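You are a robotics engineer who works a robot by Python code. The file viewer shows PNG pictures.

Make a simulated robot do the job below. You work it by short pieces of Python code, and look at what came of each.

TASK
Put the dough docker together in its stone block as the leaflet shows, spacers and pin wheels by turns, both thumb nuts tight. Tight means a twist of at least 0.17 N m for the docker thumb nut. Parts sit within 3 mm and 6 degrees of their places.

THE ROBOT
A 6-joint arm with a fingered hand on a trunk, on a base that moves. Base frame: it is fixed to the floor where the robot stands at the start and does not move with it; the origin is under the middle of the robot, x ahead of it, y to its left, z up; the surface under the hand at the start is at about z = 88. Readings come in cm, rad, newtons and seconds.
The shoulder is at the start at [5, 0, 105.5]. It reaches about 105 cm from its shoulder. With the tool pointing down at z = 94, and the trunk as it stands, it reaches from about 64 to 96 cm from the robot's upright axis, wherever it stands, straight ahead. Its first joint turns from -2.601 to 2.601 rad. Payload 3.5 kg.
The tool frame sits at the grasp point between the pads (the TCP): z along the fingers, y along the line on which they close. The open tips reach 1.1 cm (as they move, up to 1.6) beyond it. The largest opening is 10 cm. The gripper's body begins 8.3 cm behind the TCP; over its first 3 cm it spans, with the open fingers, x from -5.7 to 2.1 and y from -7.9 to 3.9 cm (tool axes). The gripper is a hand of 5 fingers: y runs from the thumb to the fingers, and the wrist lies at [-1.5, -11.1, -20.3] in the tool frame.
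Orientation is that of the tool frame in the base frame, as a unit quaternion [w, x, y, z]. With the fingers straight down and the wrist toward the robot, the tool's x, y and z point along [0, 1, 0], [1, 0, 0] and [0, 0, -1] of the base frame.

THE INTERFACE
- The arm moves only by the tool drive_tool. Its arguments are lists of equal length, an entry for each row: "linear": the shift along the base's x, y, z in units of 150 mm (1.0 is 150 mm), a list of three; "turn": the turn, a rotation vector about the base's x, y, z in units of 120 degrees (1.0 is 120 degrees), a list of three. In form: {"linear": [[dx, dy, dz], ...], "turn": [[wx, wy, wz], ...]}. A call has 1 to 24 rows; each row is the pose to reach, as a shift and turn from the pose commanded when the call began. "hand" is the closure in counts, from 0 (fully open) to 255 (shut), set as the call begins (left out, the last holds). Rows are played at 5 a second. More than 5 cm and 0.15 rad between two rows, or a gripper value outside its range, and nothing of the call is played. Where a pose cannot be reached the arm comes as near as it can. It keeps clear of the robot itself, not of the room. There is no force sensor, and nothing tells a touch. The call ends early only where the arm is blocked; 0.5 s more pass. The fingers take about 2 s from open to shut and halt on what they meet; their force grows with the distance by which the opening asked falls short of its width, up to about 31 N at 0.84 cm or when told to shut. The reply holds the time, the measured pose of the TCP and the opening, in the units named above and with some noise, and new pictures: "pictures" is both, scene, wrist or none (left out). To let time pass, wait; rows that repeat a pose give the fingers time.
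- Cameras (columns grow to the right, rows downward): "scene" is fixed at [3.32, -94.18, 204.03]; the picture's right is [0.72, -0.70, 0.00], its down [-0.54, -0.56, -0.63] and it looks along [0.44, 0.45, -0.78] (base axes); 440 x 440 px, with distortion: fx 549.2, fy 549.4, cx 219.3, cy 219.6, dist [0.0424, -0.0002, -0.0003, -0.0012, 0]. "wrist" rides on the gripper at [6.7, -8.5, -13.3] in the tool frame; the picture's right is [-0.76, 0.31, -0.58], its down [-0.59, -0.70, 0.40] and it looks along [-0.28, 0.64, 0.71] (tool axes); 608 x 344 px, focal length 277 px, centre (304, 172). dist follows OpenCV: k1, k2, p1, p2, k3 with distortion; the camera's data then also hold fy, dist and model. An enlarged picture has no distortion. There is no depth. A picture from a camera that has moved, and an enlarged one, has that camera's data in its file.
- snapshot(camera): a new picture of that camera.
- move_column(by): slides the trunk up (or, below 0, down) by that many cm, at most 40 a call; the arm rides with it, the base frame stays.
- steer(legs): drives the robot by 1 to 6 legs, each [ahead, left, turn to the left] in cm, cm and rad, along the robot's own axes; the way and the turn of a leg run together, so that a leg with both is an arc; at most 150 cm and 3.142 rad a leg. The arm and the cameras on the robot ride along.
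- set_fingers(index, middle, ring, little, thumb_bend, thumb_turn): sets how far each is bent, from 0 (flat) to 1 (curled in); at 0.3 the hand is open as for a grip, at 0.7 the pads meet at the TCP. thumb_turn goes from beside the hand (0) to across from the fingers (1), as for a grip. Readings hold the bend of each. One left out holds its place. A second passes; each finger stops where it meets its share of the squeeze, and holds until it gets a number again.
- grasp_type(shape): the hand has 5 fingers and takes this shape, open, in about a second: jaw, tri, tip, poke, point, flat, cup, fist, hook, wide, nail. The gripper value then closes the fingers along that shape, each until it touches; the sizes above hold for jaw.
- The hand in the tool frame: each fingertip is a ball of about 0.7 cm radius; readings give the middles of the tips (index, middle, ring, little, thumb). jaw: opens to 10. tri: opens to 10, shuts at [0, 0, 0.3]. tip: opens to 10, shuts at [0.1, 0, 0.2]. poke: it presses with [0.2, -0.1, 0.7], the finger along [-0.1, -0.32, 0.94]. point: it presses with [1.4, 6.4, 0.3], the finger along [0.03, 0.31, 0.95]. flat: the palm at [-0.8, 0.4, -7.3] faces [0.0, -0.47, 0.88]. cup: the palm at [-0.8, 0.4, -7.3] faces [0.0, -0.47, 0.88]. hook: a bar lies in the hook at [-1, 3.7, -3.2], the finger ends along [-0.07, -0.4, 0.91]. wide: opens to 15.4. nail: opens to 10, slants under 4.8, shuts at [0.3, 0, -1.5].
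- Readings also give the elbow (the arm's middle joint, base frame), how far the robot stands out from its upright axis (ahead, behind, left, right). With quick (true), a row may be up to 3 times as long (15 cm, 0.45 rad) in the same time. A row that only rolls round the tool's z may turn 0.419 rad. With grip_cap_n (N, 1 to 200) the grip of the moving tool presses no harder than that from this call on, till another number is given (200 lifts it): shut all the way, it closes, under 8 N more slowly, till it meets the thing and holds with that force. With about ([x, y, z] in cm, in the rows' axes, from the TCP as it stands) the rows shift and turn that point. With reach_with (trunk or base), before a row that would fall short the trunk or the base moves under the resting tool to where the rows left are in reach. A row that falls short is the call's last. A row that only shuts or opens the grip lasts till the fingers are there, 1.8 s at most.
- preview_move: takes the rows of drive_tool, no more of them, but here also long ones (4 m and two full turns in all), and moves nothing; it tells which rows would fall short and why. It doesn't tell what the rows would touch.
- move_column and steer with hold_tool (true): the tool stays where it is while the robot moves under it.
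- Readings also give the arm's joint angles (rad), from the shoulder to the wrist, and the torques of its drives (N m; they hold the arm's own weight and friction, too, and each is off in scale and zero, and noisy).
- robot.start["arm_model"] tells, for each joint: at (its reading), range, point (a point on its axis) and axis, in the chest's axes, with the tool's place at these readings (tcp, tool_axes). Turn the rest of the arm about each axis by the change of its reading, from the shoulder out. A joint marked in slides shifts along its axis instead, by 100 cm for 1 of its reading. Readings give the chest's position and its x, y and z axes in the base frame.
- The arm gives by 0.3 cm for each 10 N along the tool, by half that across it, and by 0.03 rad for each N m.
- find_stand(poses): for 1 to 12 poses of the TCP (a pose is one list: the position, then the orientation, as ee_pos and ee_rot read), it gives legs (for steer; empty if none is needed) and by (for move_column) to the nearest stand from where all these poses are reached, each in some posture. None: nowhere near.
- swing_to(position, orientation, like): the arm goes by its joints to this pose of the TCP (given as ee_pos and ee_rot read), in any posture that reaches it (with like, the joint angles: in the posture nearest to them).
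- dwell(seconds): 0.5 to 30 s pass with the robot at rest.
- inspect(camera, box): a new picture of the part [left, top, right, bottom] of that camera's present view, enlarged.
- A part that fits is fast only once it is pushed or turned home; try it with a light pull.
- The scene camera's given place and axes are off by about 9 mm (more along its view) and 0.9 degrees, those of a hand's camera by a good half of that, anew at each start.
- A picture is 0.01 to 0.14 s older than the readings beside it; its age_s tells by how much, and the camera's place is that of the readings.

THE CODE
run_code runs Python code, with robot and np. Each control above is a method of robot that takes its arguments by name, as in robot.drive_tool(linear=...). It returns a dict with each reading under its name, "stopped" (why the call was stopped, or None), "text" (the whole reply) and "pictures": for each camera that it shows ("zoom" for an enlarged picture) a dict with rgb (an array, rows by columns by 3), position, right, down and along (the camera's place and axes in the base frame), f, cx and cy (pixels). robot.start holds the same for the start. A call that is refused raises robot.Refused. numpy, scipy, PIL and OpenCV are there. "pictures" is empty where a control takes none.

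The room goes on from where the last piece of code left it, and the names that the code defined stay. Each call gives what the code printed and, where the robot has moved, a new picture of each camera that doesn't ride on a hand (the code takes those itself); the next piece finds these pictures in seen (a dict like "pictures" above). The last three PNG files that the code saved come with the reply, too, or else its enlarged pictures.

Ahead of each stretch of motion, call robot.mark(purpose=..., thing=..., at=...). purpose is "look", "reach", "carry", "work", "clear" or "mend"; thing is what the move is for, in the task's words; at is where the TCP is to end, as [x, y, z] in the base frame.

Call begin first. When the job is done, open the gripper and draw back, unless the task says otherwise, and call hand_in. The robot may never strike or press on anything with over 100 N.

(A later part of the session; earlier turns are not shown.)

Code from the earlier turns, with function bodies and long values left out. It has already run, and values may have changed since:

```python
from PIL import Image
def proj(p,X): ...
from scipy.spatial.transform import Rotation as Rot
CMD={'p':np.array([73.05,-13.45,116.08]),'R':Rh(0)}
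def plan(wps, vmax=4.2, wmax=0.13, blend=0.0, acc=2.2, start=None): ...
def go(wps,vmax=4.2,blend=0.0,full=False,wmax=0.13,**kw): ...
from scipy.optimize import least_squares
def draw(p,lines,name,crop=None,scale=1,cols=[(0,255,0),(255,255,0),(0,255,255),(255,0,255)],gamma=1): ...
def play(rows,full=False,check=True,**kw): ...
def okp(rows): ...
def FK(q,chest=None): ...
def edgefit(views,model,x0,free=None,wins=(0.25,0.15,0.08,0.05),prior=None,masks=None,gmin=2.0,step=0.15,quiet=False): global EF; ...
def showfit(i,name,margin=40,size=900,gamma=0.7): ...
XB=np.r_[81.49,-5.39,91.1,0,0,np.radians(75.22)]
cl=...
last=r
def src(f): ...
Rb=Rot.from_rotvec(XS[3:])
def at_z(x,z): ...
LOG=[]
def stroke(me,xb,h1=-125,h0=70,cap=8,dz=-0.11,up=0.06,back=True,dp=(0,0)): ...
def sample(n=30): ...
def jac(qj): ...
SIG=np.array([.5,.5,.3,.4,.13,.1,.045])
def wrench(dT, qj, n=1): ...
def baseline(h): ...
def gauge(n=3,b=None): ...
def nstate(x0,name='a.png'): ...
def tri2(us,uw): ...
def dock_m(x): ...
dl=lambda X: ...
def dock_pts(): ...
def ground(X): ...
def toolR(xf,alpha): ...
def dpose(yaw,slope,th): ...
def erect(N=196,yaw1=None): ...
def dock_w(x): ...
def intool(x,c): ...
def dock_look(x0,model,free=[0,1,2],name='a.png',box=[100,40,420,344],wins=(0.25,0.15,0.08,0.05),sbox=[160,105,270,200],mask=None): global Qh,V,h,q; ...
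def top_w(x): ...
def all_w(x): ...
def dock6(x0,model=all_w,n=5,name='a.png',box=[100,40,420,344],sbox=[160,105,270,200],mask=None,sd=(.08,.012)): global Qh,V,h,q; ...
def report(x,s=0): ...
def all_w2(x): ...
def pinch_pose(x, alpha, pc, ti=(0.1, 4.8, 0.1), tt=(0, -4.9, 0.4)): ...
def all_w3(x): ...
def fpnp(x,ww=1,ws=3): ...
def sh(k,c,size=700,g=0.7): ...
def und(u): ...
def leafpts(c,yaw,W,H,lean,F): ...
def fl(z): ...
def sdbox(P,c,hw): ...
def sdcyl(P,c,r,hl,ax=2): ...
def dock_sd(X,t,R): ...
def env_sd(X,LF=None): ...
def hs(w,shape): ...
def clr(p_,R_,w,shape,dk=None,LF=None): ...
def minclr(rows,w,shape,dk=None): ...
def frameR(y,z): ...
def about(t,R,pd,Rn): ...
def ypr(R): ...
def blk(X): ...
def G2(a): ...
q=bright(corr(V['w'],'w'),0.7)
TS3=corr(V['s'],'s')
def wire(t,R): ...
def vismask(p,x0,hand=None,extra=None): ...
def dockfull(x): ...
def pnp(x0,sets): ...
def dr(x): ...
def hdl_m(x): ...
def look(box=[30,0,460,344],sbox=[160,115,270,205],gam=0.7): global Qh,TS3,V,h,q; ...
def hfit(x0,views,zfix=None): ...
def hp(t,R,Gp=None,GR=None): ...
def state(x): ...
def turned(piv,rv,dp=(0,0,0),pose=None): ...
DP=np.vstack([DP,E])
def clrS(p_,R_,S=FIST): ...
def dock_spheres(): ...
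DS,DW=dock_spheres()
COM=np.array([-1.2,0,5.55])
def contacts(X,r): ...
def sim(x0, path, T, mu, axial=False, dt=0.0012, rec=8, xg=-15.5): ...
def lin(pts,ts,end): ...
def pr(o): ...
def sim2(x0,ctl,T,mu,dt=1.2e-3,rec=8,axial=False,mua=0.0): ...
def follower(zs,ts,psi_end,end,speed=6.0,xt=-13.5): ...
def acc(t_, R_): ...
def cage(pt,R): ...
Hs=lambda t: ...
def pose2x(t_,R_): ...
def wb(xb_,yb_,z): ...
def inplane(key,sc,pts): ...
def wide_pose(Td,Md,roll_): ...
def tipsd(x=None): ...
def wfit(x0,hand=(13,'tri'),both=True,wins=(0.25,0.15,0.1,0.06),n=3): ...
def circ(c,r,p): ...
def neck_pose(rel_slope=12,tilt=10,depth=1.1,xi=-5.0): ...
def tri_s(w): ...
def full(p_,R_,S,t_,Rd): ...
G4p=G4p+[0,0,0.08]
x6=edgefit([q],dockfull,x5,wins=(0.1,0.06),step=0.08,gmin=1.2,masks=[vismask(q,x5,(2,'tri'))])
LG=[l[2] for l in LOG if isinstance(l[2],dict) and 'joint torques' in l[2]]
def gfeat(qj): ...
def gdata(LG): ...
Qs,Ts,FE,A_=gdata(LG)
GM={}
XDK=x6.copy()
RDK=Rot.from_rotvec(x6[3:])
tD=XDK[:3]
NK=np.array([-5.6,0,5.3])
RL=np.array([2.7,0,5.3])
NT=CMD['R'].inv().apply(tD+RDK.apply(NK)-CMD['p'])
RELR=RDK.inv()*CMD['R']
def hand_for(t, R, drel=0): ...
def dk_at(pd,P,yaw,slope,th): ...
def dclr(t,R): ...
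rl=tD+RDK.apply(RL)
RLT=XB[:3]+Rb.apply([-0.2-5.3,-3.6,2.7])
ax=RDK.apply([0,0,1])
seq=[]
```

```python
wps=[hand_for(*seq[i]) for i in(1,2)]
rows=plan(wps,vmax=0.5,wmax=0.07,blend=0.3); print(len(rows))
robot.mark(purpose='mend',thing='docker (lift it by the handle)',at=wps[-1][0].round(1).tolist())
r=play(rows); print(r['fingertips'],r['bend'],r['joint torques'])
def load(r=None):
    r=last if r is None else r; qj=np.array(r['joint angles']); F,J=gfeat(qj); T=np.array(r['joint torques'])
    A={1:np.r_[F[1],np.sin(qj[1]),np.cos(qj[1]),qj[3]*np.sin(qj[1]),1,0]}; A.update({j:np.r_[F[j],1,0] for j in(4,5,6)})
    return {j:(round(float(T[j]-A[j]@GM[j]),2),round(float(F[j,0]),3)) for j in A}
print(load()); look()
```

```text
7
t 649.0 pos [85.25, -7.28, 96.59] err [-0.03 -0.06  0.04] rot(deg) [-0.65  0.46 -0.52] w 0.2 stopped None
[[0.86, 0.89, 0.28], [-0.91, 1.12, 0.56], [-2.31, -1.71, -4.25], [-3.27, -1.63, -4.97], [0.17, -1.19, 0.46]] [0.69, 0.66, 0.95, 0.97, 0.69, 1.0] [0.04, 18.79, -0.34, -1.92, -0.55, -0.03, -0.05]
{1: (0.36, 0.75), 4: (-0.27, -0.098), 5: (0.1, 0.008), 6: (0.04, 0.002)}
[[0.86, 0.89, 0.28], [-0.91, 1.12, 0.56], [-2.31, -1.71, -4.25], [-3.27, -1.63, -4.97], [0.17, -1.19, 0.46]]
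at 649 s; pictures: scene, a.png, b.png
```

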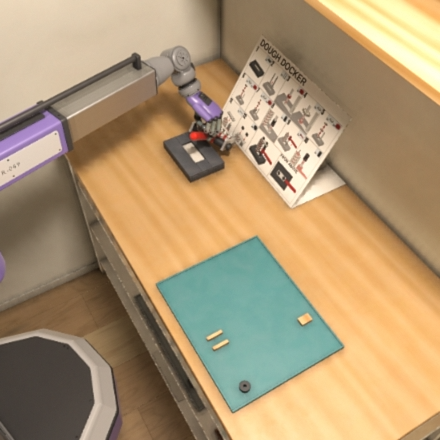

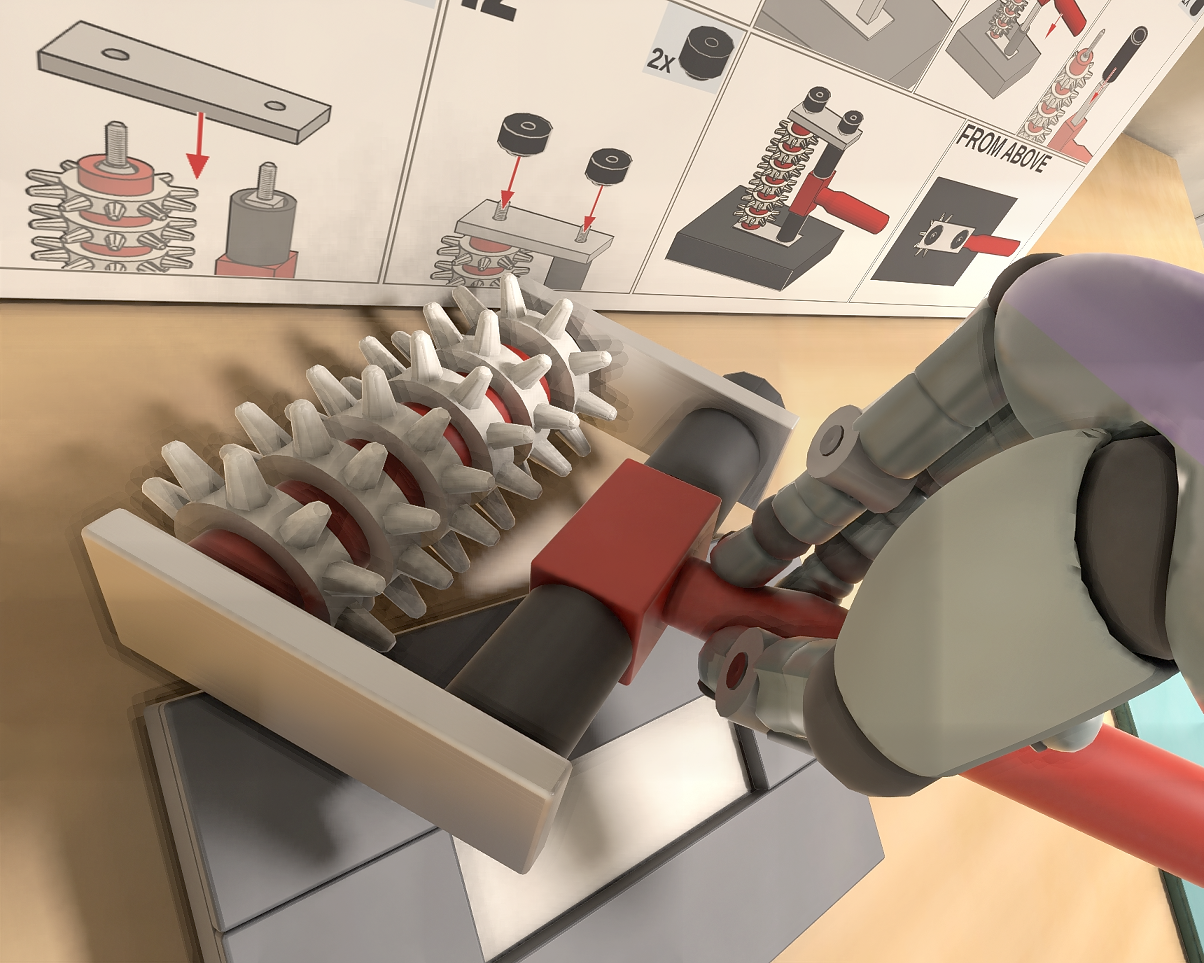

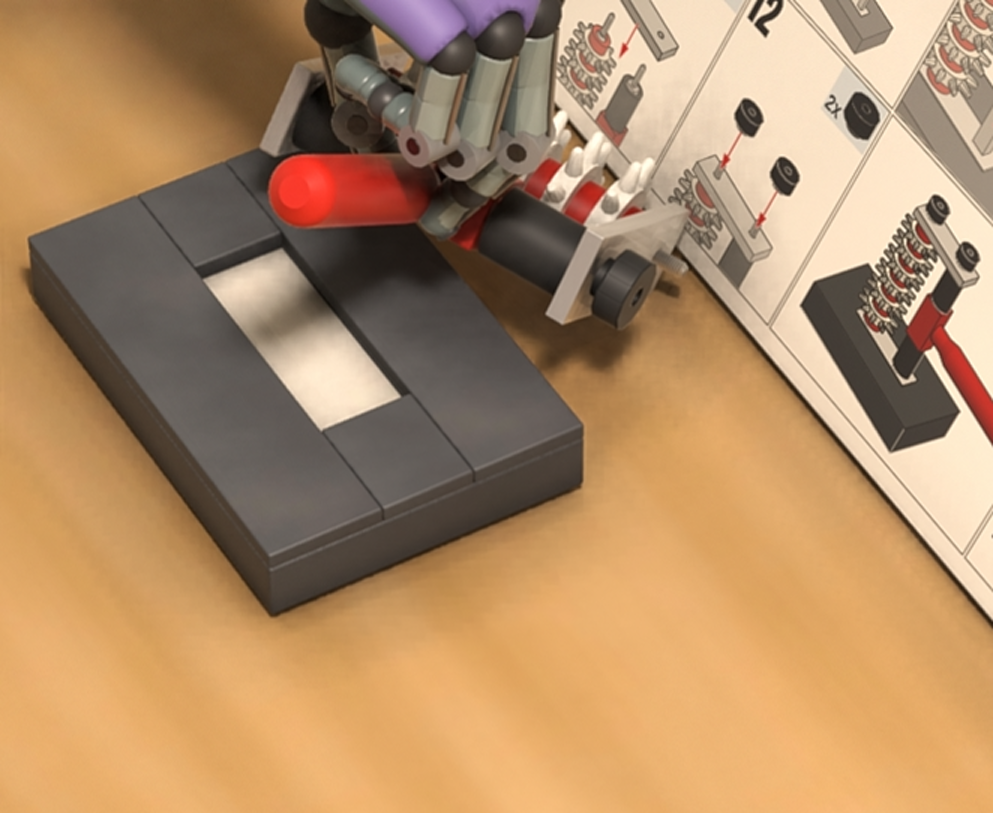

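```python
t_,R_,_=seq[2]
x7=wfit(np.r_[t_,R_.as_rotvec()],hand=(2,'tri'),both=True,wins=(0.5,0.3,0.2,0.1,0.06),n=5); state(x7); print(tipsd(x7))
draw(q,[],'c.png',crop=[700,560,1500,1160],scale=1.5);
```

```text
score 539 [88.18 -0.45 93.77] yaw,slope,th [ 19.4 -33.7 -12. ] handle [83.34 -7.54 97.08] top [ 90.55 -11.02  91.86]
table 0.05 at [ 4.  -2.3  9.2]
block -0.22 at [ 1.9 -2.5  1.2]
leaf 1.36 at [ 4.3  1.6 11.3]
handle in tool [array([-1.37, -0.4 ,  0.16]), array([-6.9 , -1.02, -2.1 ])] axes in tool [[0.92, 0.1, 0.38], [0.35, 0.19, -0.92], [-0.17, 0.98, 0.14]]
[[-4.76, 0.92, 6.21], [-6.26, 0.08, 6.77], [-9.66, 3.46, 3.57], [-10.8, 3.79, 3.71], [-5.55, 0.12, 4.32]]
at 649 s; pictures: a.png, b.png, c.png
```

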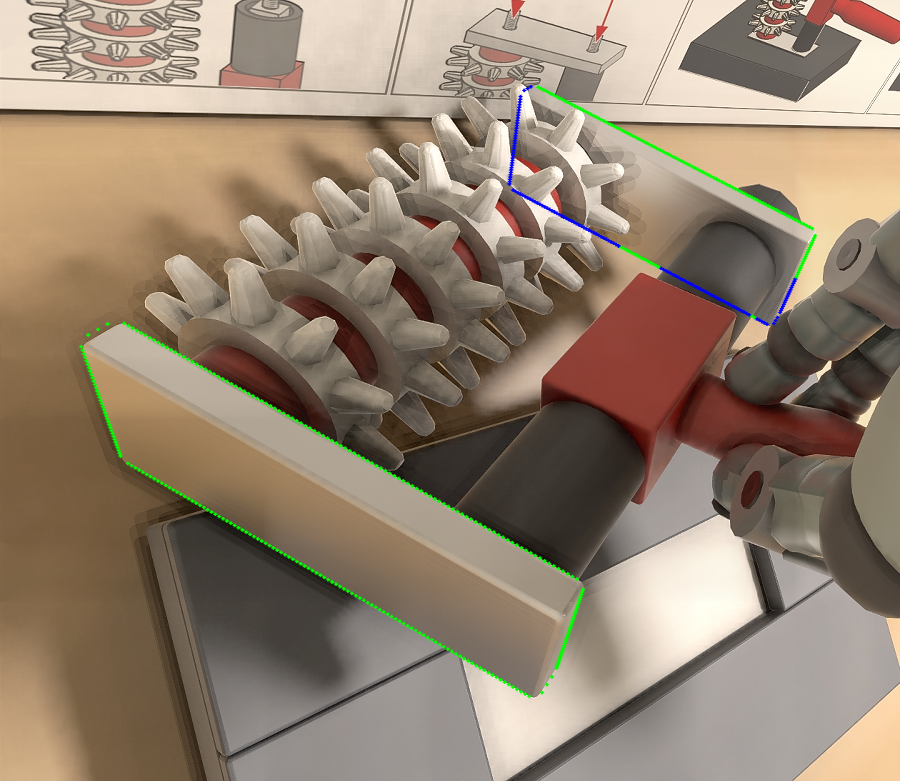

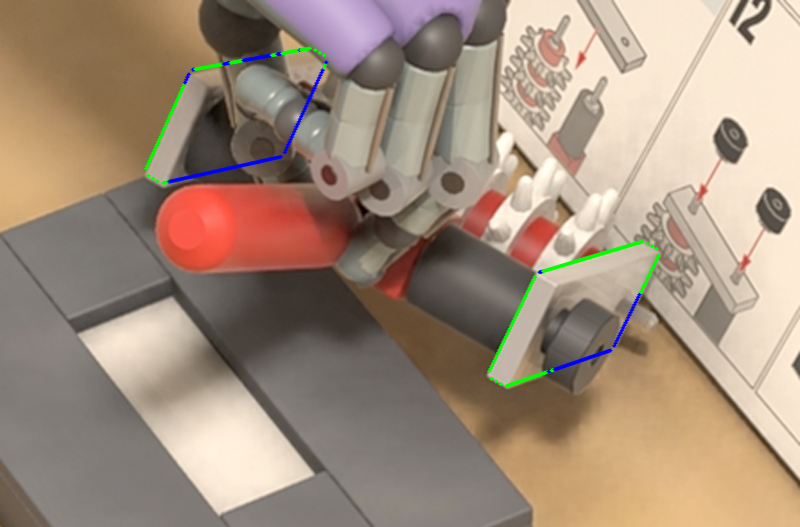

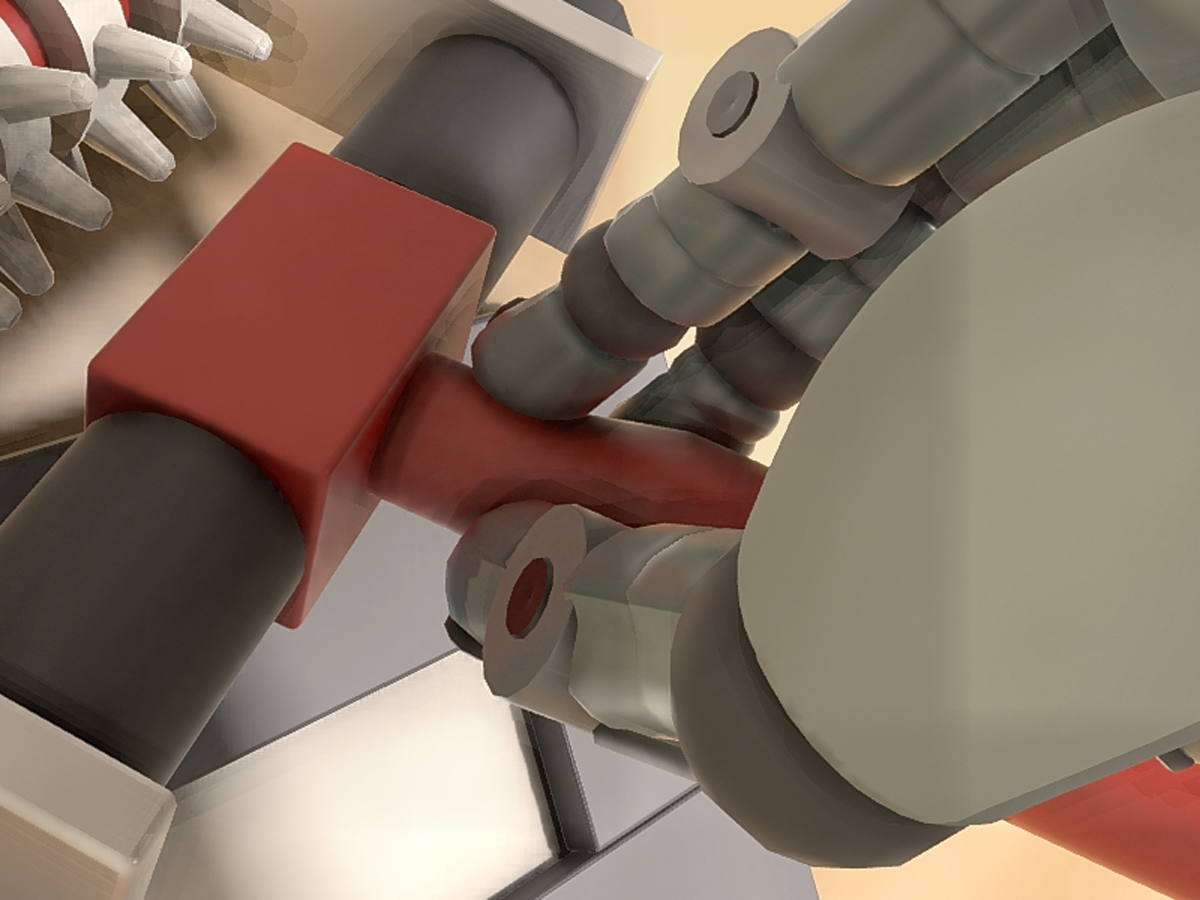

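```python
XDK=x7.copy(); RDK=Rot.from_rotvec(x7[3:]); tD=XDK[:3]; rl=tD+RDK.apply(RL); ax=RDK.apply([0,0,1])
sel=DP[:,0]<-1.2
for a in range(14,30,2):
    R=Rot.from_rotvec(ax*np.radians(a))*RDK; t=rl-R.apply(RL); d=env_sd(t+R.apply(DP[sel]))['block']; print(a,ypr(R).round(1),t.round(2),d.min().round(2),DP[sel][d.argmin()].round(1),(t+R.apply(NK)).round(2),blk(t+R.apply([-1,0,5.2])).round(1))
NT=CMD['R'].inv().apply(tD+RDK.apply(NK)-CMD['p']); RELR=RDK.inv()*CMD['R']; print(NT.round(2),G4p.round(2))
```

```text
14 [ 16.3 -20.  -10.6] [87.86 -0.42 93.19] 0.17 [-4.3 -1.6 11.3] [83.96 -6.99 94.19] [ 1.4 -6.4  1.5]
16 [ 15.9 -18.  -10.5] [87.83 -0.41 93.1 ] -0.02 [-4.3 -1.6 10.7] [83.85 -6.96 93.92] [ 1.4 -6.4  1.4]
18 [ 15.5 -16.  -10.4] [87.8  -0.4  93.01] -0.24 [-4.3 -1.6 10.7] [83.76 -6.93 93.64] [ 1.4 -6.4  1.3]
20 [ 15.2 -14.1 -10.3] [87.77 -0.39 92.92] -0.27 [-4.3 -1.6 10.7] [83.67 -6.9  93.37] [ 1.4 -6.3  1.2]
22 [ 14.8 -12.1 -10.2] [87.75 -0.38 92.83] -0.29 [-4.3 -1.6 10.7] [83.6  -6.87 93.09] [ 1.4 -6.3  1. ]
24 [ 14.5 -10.1 -10.1] [87.73 -0.37 92.74] -0.31 [-4.3 -1.6 10.7] [83.53 -6.83 92.81] [ 1.4 -6.2  0.9]
26 [ 14.1  -8.2 -10.1] [87.71 -0.35 92.65] -0.35 [-4.  -1.2  7.2] [83.47 -6.8  92.53] [ 1.5 -6.2  0.8]
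28 [ 13.7  -6.2 -10. ] [87.69 -0.34 92.56] -0.58 [-4.  -1.2  7.2] [83.43 -6.76 92.25] [ 1.5 -6.2  0.7]
[-0.15 -0.22  0.65] [-5.75 -0.82  5.47]
at 649 s; pictures: none, as the robot has not moved
```

```python
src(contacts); print(DS.shape, COM)
n0=tD+RDK.apply(NK); print(n0.round(2),blk(n0).round(2))
hx=RDK.apply([-1,0,0])*[1,1,0]; hx/=np.linalg.norm(hx); side=np.cross([0,0,1.],hx)
def mk(P,T1):
    P=np.array(P); ts=np.r_[0,np.cumsum(np.linalg.norm(np.diff(P,axis=0),axis=1))]; ts=ts/ts[-1]*T1+0.3
    def ctl(t,dt,o,ax): return None if t>T1+0.5 else np.array([np.interp(t,ts,P[:,k]) for k in range(3)])
    return ctl
import time
for pull,sd in[(2.0,0),(3.2,0)]:
    for mu in(0.4,0.8):
        t0=time.time(); P=[n0+[0,0,.1],n0+hx*(pull-0.3)+side*sd+[0,0,-1.6],n0+hx*pull+side*sd+[0,0,-3.3]]
        o,H=sim2(XDK,mk(P,2.5),4.0,mu,axial=-5.6); print(pull,sd,mu,round(time.time()-t0,1)); pr(o[1::2])
```

```text
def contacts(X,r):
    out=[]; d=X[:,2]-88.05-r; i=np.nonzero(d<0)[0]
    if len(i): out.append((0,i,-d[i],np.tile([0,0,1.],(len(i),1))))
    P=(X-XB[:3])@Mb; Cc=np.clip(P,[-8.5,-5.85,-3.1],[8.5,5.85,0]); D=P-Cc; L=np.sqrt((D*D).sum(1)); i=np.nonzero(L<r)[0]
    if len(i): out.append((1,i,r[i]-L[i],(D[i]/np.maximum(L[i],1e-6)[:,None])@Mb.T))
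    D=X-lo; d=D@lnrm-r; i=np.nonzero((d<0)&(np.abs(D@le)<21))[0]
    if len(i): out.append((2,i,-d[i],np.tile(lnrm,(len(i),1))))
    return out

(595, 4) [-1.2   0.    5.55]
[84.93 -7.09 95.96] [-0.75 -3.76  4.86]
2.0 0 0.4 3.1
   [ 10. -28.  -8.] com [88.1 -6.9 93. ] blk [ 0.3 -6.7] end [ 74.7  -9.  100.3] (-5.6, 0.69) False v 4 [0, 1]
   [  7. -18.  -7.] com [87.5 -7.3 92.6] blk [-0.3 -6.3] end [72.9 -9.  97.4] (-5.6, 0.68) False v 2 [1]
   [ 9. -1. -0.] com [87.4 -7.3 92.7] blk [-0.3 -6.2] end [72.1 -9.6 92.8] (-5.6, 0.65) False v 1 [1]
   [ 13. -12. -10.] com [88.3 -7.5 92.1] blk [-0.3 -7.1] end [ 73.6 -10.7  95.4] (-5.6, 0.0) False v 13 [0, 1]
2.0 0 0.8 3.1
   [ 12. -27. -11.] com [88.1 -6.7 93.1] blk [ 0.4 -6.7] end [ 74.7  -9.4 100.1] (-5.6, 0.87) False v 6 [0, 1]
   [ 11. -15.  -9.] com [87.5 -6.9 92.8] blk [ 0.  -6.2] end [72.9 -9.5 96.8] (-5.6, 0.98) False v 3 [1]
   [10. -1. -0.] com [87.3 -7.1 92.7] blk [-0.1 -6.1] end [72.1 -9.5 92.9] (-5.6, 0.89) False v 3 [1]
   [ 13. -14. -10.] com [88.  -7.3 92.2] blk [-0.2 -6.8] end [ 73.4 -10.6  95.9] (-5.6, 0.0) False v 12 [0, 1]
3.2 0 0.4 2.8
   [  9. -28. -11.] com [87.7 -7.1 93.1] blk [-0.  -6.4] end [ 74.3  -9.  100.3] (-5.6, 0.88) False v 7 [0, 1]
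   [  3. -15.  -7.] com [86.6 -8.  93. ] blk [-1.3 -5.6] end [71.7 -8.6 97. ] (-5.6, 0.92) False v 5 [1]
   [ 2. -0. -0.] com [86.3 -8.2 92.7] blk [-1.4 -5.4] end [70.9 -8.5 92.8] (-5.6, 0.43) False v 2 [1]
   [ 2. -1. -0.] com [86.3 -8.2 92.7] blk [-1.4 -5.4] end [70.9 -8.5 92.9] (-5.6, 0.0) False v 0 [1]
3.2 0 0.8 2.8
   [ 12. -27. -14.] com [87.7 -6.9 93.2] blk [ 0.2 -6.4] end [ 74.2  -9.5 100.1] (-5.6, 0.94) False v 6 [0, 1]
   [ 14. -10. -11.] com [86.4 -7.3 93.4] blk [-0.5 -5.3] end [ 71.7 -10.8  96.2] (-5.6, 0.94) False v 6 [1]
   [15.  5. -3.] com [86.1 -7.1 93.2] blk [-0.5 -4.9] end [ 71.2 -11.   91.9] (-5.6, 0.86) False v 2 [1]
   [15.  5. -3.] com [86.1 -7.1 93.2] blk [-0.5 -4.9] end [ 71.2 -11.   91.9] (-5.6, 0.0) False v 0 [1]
at 649 s; pictures: none, as the robot has not moved
```

```python
for pull,sd,dz in[(1.0,0,-2.6),(1.3,0.6,-2.8),(0.6,0.6,-2.8),(1.6,1.0,-2.8)]:
    for mu in(0.4,0.8):
        P=[n0+[0,0,.1],n0+hx*pull*.6+side*sd*.6+[0,0,dz*.45],n0+hx*pull+side*sd+[0,0,dz]]
        o,H=sim2(XDK,mk(P,2.0),3.2,mu,axial=-5.6); print(pull,sd,mu); pr(o[5::2]); print('     neck',(o[-1][0]+o[-1][1].apply(NK)).round(2),'cmd',P[-1].round(2),dclr(*o[-1][:2]))
print(hx,side)
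```

```text
1.0 0 0.4
   [ 10. -14.  -9.] com [88.2 -6.9 92.2] blk [ 0.3 -6.9] end [73.5 -9.3 95.9] (-5.6, 0.41) False v 1 [0, 1]
   [ 10. -13.  -9.] com [88.3 -6.9 92.1] blk [ 0.3 -7. ] end [73.6 -9.4 95.7] (-5.6, 0.0) False v 0 [0, 1]
     neck [84.07 -7.48 93.19] cmd [83.99 -7.42 93.36] {'table': 0.0, 'block': -0.0, 'leaf': 0.7}
1.0 0 0.8
   [ 13. -14. -10.] com [88.2 -6.7 92.2] blk [ 0.4 -6.8] end [73.6 -9.8 95.9] (-5.6, 0.39) False v 1 [0, 1]
   [ 13. -14. -10.] com [88.2 -6.7 92.2] blk [ 0.4 -6.8] end [73.5 -9.8 95.9] (-5.6, 0.0) False v 0 [0, 1]
     neck [83.96 -7.44 93.28] cmd [83.99 -7.42 93.36] {'table': 0.0, 'block': 0.0, 'leaf': 0.9}
1.3 0.6 0.4
   [ 14. -13. -10.] com [88.2 -7.2 92.2] blk [-0.1 -6.9] end [ 73.5 -10.6  95.6] (-5.6, 0.44) False v 2 [0, 1]
   [ 14. -13. -10.] com [88.2 -7.2 92.2] blk [-0.1 -6.9] end [ 73.6 -10.6  95.6] (-5.6, 0.0) False v 0 [0, 1]
     neck [83.96 -8.04 93.18] cmd [83.9  -8.08 93.16] {'table': 0.0, 'block': 0.0, 'leaf': 0.6}
1.3 0.6 0.8
   [ 16. -12. -11.] com [88.1 -7.  92.2] blk [ 0.1 -6.9] end [ 73.7 -11.   95.5] (-5.6, 0.5) False v 2 [0, 1]
   [ 16. -13. -11.] com [88.2 -7.  92.2] blk [ 0.2 -6.9] end [ 73.7 -10.9  95.6] (-5.6, 0.0) False v 0 [0, 1]
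     neck [84.   -7.95 93.16] cmd [83.9  -8.08 93.16] {'table': 0.0, 'block': 0.1, 'leaf': 0.6}
0.6 0.6 0.4
   [ 14. -12.  -9.] com [88.8 -7.1 92.1] blk [ 0.3 -7.5] end [ 74.1 -10.4  95.4] (-5.6, 0.53) False v 2 [0, 1]
   [ 14. -12.  -9.] com [88.8 -7.1 92. ] blk [ 0.3 -7.5] end [ 74.1 -10.4  95.2] (-5.6, 0.0) False v 0 [0, 1]
     neck [84.56 -7.85 92.98] cmd [84.56 -7.85 93.16] {'table': 0.0, 'block': 0.0, 'leaf': 0.1}
0.6 0.6 0.8
   [ 17. -12. -10.] com [88.7 -6.9 92.1] blk [ 0.4 -7.4] end [ 74.3 -11.   95.4] (-5.6, 0.5) False v 1 [0, 1]
   [ 17. -12. -10.] com [88.7 -6.9 92.1] blk [ 0.4 -7.4] end [ 74.2 -11.   95.2] (-5.6, 0.0) False v 0 [0, 1]
     neck [84.53 -7.88 93.  ] cmd [84.56 -7.85 93.16] {'table': 0.0, 'block': 0.0, 'leaf': 0.1}
1.6 1.0 0.4
   [ 17. -12. -12.] com [88.  -7.5 92.2] blk [-0.4 -6.8] end [ 73.5 -11.6  95.5] (-5.6, 0.49) False v 2 [0, 1]
   [ 17. -12. -11.] com [88.2 -7.5 92.1] blk [-0.3 -7. ] end [ 73.7 -11.5  95.4] (-5.6, 0.0) False v 0 [0, 1]
     neck [83.97 -8.47 93.1 ] cmd [83.75 -8.56 93.16] {'table': 0.0, 'block': 0.1, 'leaf': 0.5}
1.6 1.0 0.8
   [ 18. -11. -14.] com [88.  -7.4 92.3] blk [-0.2 -6.8] end [ 73.5 -11.8  95.3] (-5.6, 0.55) False v 2 [1]
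   [ 16. -13. -11.] com [88.1 -7.2 92.2] blk [-0.1 -6.9] end [ 73.6 -11.1  95.5] (-5.6, 0.0) False v 1 [0, 1]
     neck [83.95 -8.17 93.16] cmd [83.75 -8.56 93.16] {'table': 0.0, 'block': 0.1, 'leaf': 0.6}
[-0.94 -0.33  0.  ] [ 0.33 -0.94  0.  ]
at 649 s; pictures: none, as the robot has not moved
```

```python
Rr=dpose(13.5,-14,-10); nE=n0+hx*1.2+side*0.2+[0,0,-2.7]; _,G_=neck_pose(14,10); RE=Rr*G_
Rmid=Rot.from_rotvec((RE*CMD['R'].inv()).as_rotvec()*0.5)*CMD['R']; nM=n0+hx*0.75+side*.1+[0,0,-1.25]
wps=[(nM-Rmid.apply(NT),Rmid),(nE-RE.apply(NT),RE)]
print(RE.apply([0,0,1]).round(2),wps[-1][0].round(2),np.degrees((RE*CMD['R'].inv()).as_rotvec()).round(1))
rows=plan(wps,vmax=0.55,wmax=0.06,blend=0.3); print(len(rows),minclr(rows,2.4,'tri'))
robot.mark(purpose='mend',thing='docker (set it down to grip anew)',at=wps[-1][0].round(1).tolist())
r=play(rows); print(r['fingertips'],r['bend'],r['joint torques'],load()); look()
```

```text
[-0. -0. -1.] [84.06 -7.85 93.9 ] [ -0.9 -11.5 -11.2]
6 {'table': 4.8, 'block': 1.7, 'leaf': 10.3}
t 650.6 pos [84.04, -7.97, 94.09] err [-0.02 -0.12  0.19] rot(deg) [-0.42  0.64 -0.4 ] w 0.29 stopped None
[[0.86, 0.89, 0.28], [-0.9, 0.87, 0.33], [-2.31, -1.64, -4.1], [-3.37, -1.61, -4.76], [-0.12, -0.93, 0.27]] [0.68, 0.68, 0.94, 0.96, 0.68, 1.0] [0.02, 15.89, -0.25, -2.27, -0.2, -0.01, -0.08] {1: (-1.72, 0.736), 4: (0.13, -0.107), 5: (0.13, 0.021), 6: (0.01, 0.009)}
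[[0.86, 0.89, 0.28], [-0.9, 0.87, 0.33], [-2.31, -1.64, -4.1], [-3.37, -1.61, -4.76], [-0.12, -0.93, 0.27]]
at 651 s; pictures: scene, a.png, b.png
```

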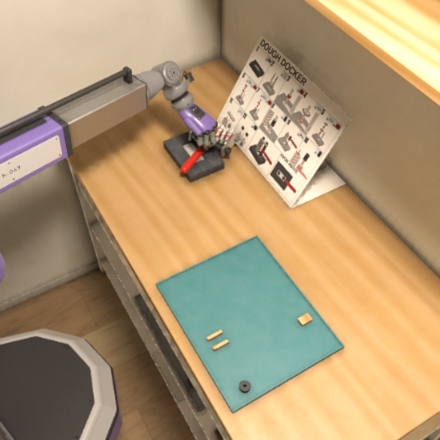

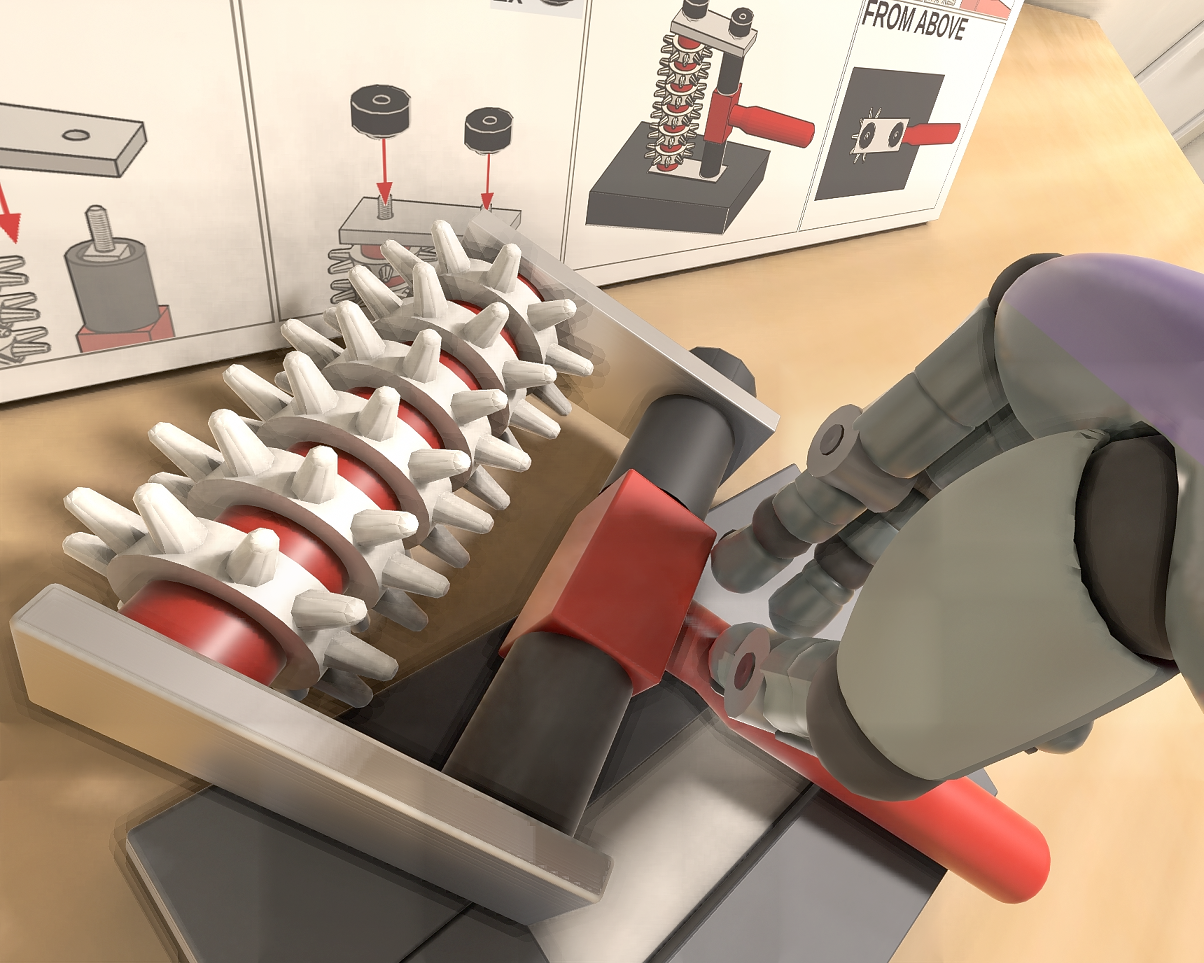

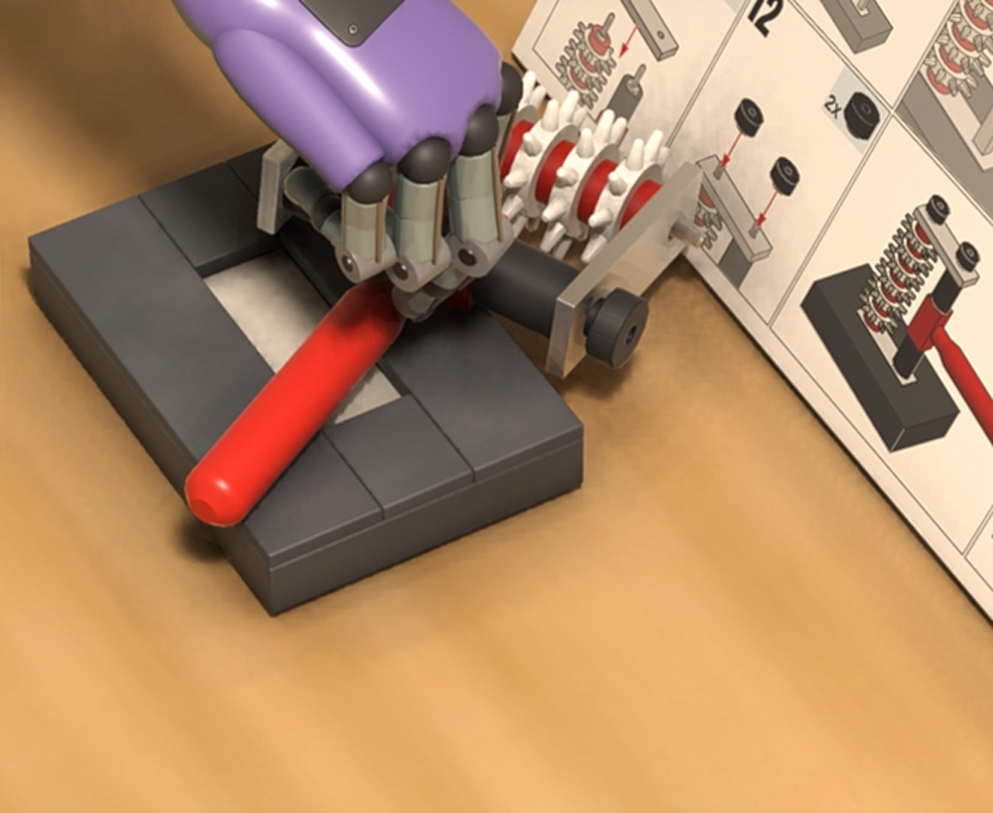

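```python
Lf=[((4.3,1.6,-.6),(11,617)),((4.3,-1.6,-.6),(25,697)),((-4.3,1.6,-.6),(603,897)),((-4.3,-1.6,-.6),(530,927)),((4.3,1.6,0),(53,584)),((-4.3,1.6,0),(613,857)),((-4.3,1.6,10.7),(775,432)),((-4.3,1.6,11.3),(781,418)),((4.3,1.6,11.3),(487,208))]
x8=pnp(XDK,[(q,0.7,1,Lf)]); dr(x8)
x8=wfit(x8,hand=(2,'tri'),both=True,wins=(0.2,0.1,0.06),n=3); state(x8); print(tipsd(x8)); print(blk(x8[:3]+Rot.from_rotvec(x8[3:]).apply([[-1,0,5.3],[-5.6,0,5.3],[-4.3,-1.6,11],[-4.3,-1.6,-.3],[2.7,-2.7,1.2],[-16.6,0,5.3]])).round(2))
```

```text
rms 3.74 max 10.5
[87.71 -0.85 92.67] yaw,slope,th [14.3 -4.6 -4.9] handle [81.61 -7.75 92.83] top [ 90.34 -11.49  91.72]
score 482 [87.78 -0.79 92.84] yaw,slope,th [14.1 -5.1 -5.4] handle [81.66 -7.67 93.03] top [ 90.36 -11.44  91.81]
table 1.08 at [ 3.  -2.6  9.2]
block 0.04 at [ 1.3 -1.6  0. ]
leaf 1.24 at [ 4.3 -1.6 11.3]
handle in tool [array([-1.64, -0.74,  1.14]), array([-7.62, -0.63,  0.67])] axes in tool [[1.0, -0.02, 0.08], [0.08, 0.1, -0.99], [0.01, 1.0, 0.1]]
[[-4.61, 1.2, 6.87], [-6.36, 1.01, 6.83], [-8.06, 5.06, 3.89], [-9.16, 5.63, 3.84], [-5.55, 0.96, 5.05]]
[[ 0.95 -6.55  1.33]
 [-1.28 -2.54  1.75]
 [-5.57 -6.19 -0.49]
 [ 4.3  -0.81  0.57]
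 [ 6.43 -7.48 -1.29]
 [-6.61  7.03  2.73]]
at 651 s; pictures: a.png, b.png
```

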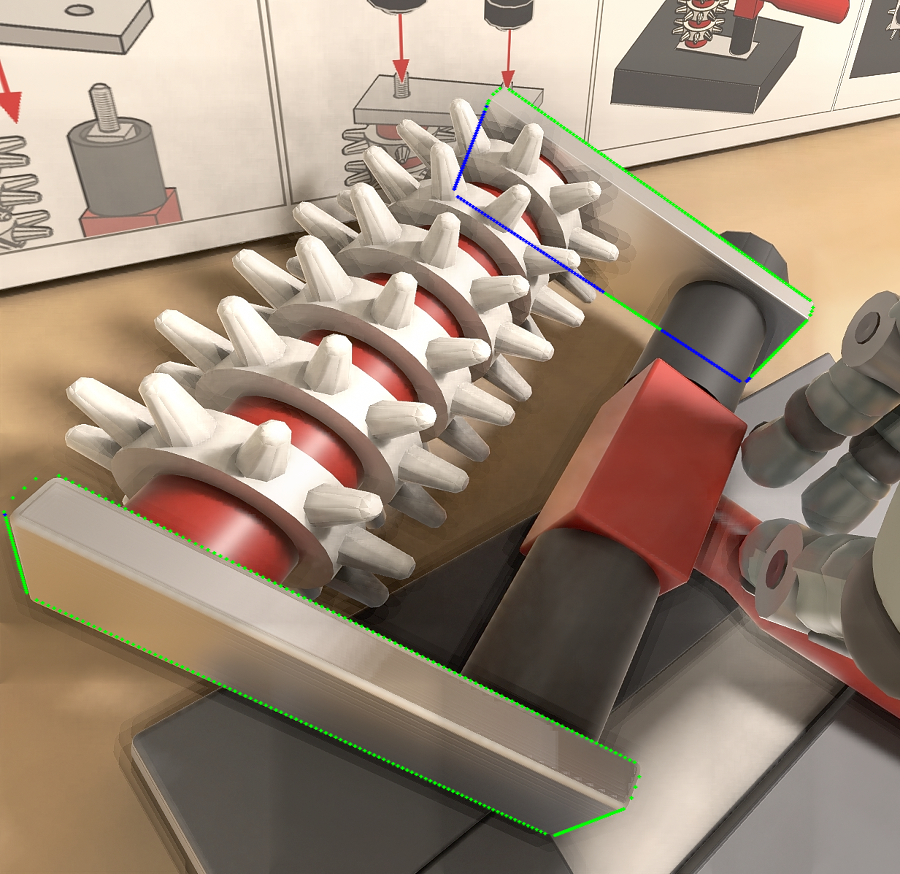

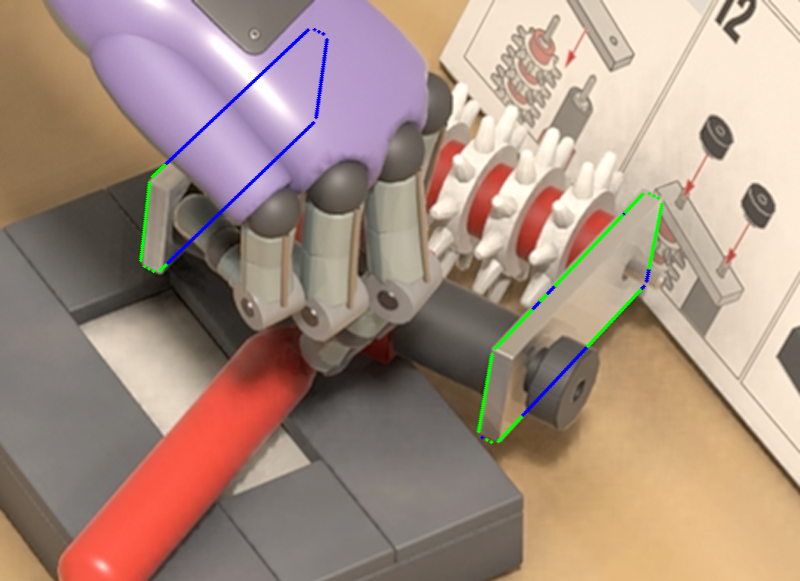

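```python
p0=CMD['p'].copy(); R0=CMD['R']
robot.mark(purpose='mend',thing='docker (ease off and open over its neck)',at=(p0+[0,0,.7]).round(1).tolist())
r=go([(p0+[0,0,.7],R0)],vmax=0.25)
r=go([(p0+[0,0,.7]+R0.apply([0,-.5,0]),R0)],vmax=0.25,hand=175)
print(r['fingertips'],r['bend'],load()); look()
```

```text
t 651.6 pos [84.12, -7.86, 94.59] err [ 0.06 -0.01 -0.01] rot(deg) [-0.42  0.64 -0.4 ] w 0.34 stopped None
t 652.4 pos [83.94, -7.43, 94.55] err [-0.   -0.06 -0.05] rot(deg) [-0.55  0.74 -0.29] w 2.99 stopped None
[[0.88, 2.19, 0.47], [-0.8, 2.19, 0.37], [-2.31, -1.64, -4.1], [-3.37, -1.61, -4.76], [-0.03, -2.46, 0.21]] [0.58, 0.58, 0.94, 0.96, 0.57, 1.0] {1: (0.1, 0.736), 4: (-0.06, -0.108), 5: (-0.0, 0.021), 6: (-0.03, 0.009)}
[[0.88, 2.19, 0.47], [-0.8, 2.19, 0.37], [-2.31, -1.64, -4.1], [-3.37, -1.61, -4.76], [-0.03, -2.46, 0.21]]
at 652 s; pictures: scene, a.png, b.png
```

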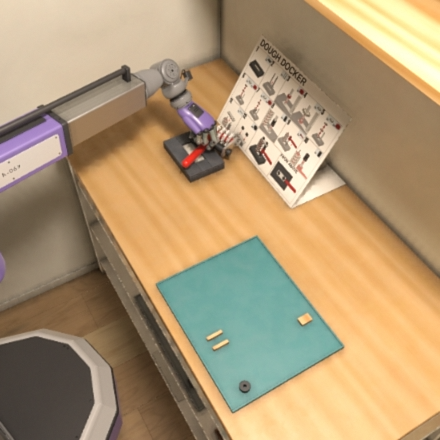

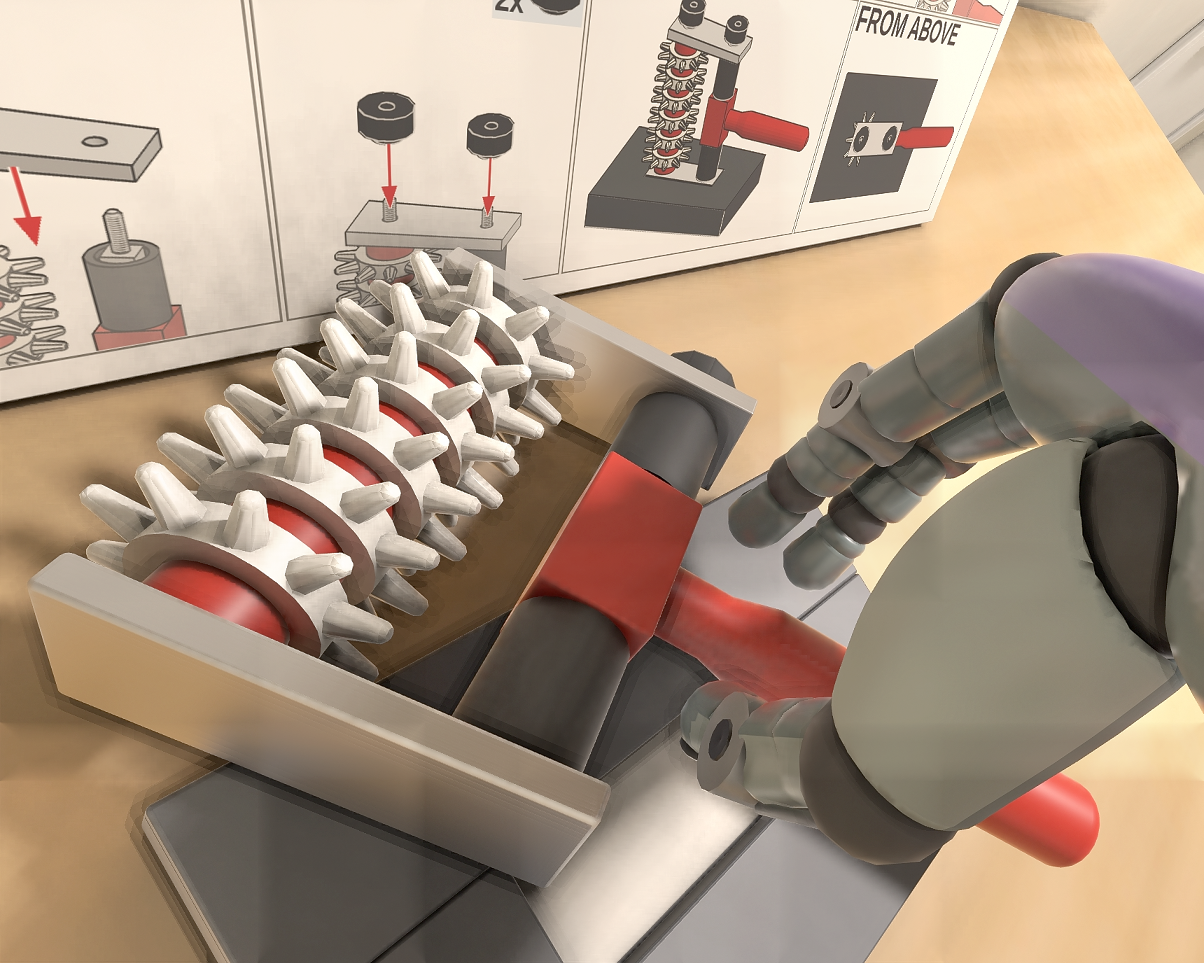

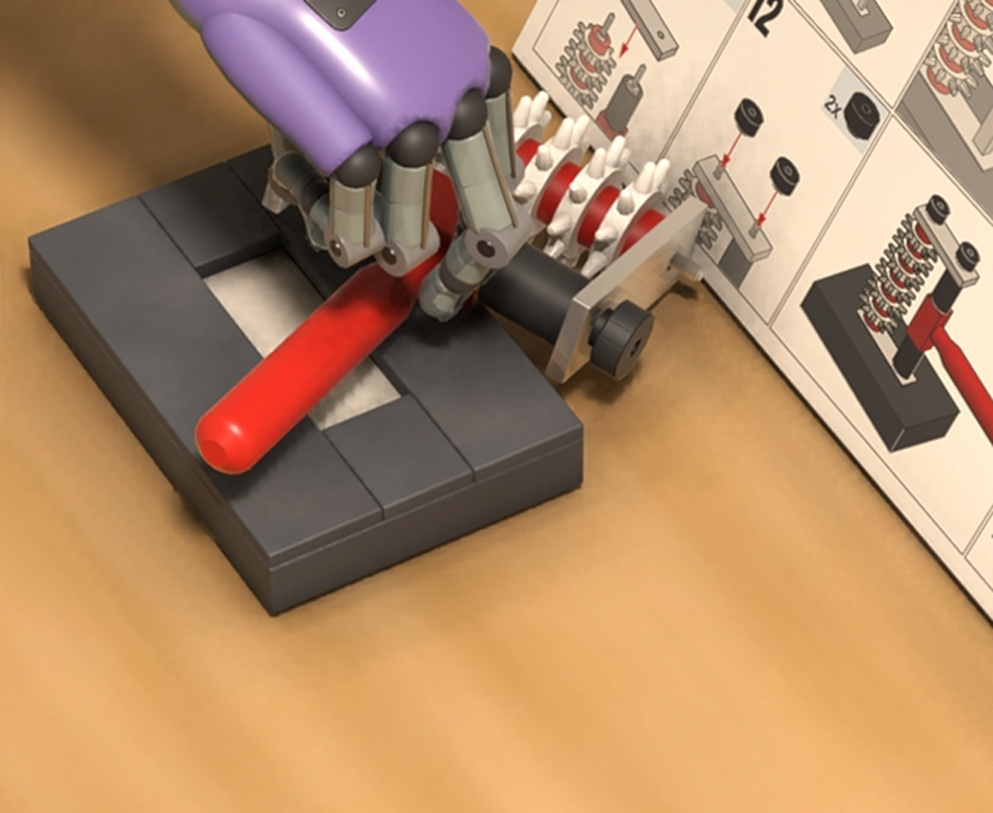

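```python
R0_=dpose(14.3,-12,-9); t0_=about(x8[:3],Rot.from_rotvec(x8[3:]),np.array([-1.3,-1.4,3.6]),R0_)[0]
x9=wfit(np.r_[t0_,R0_.as_rotvec()],hand=(3,'tri'),both=True,wins=(0.4,0.3,0.2,0.1,0.06),n=4); state(x9); print(tipsd(x9))
def hdl2(x): return [('cyl',[-7.2,0,5.3],[-15.4,0,5.3],1.1),('cyl',[-4.1,0,5.3],[-5.5,0,5.3],.78),('box',[-2.7,0,5.3],[1.25,1.25,1.95],.06)]
def hfit2(x0,w,views=None):
    R0=Rot.from_rotvec(x0[3:6]); hub=np.array([-2.7,0,5.3]); views=[q,TS3] if views is None else views; best=None
    def pri(y):
        R=Rot.from_rotvec(y[3:6]); d=R0.inv().apply(y[:3]+R.apply(hub)-x0[:3])-hub; w_=(R0.inv()*R).as_rotvec(); return np.r_[d/[.02,.02,.04],w_/[.01,.02,.04]]
    for a in(-6,0,6):
        R=R0*Rot.from_rotvec([0,0,np.radians(a)]); xs=np.r_[x0[:3]+R0.apply(hub)-R.apply(hub),R.as_rotvec()]
        x=edgefit(views,hdl2,xs,wins=(0.3,0.2,0.1,0.06),step=0.08,gmin=1.2,prior=pri,masks=[vismask(v,xs,(w,'tri')) for v in views],quiet=True); sc=0
        for p,X,m in EF:
            if len(X)==len(m[0]): sc+=int(((abs(((proj(p,X)-m[0])*m[1]).sum(1)/m[3])<0.03)&m[2]).sum())
        if best is None or sc>best[0]: best=(sc,x,showfit(0,None,size=900,margin=120,gamma=1),showfit(1,None,size=700,margin=60))
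    Image.fromarray(best[2]).save('c.png'); Image.fromarray(best[3]).save('b.png'); print('score',best[0],end=' '); dr(best[1]); return best[1]
xh=hfit2(x9,3); print(tipsd(xh)); Rh_=Rot.from_rotvec(xh[3:]); print('neck',(xh[:3]+Rh_.apply(NK)).round(2),blk(xh[:3]+Rh_.apply(NK)).round(2))
```

```text
score 499 [88.04 -0.85 92.99] yaw,slope,th [ 15.5 -14.6 -11.1] handle [82.08 -7.81 93.93] top [ 90.42 -11.39  90.94]
table -0.03 at [ 3.5 -2.5  9.2]
block 0.04 at [ 0.9 -1.9  1.2]
leaf 0.96 at [ 4.3 -1.6 11.3]
handle in tool [array([-1.31,  0.01,  0.81]), array([-7.13,  0.26, -0.62])] axes in tool [[0.97, -0.04, 0.24], [0.24, 0.19, -0.95], [-0.01, 0.98, 0.19]]
[[-5.04, 1.26, 7.36], [-6.7, 0.95, 7.35], [-9.07, 4.12, 2.74], [-10.25, 4.5, 2.65], [-5.8, 0.41, 2.75]]
score 346 [88.05 -0.87 93.02] yaw,slope,th [14.4 -7.7 -8.6] handle [81.93 -7.75 93.27] top [ 90.54 -11.45  91.39]
[[-4.89, 1.53, 7.4], [-6.57, 1.43, 7.38], [-8.51, 5.04, 2.9], [-9.64, 5.57, 2.82], [-5.72, 0.97, 2.76]]
neck [83.88 -7.35 92.99] [-1.28 -2.81  1.89]
at 652 s; pictures: a.png, c.png, b.png
```

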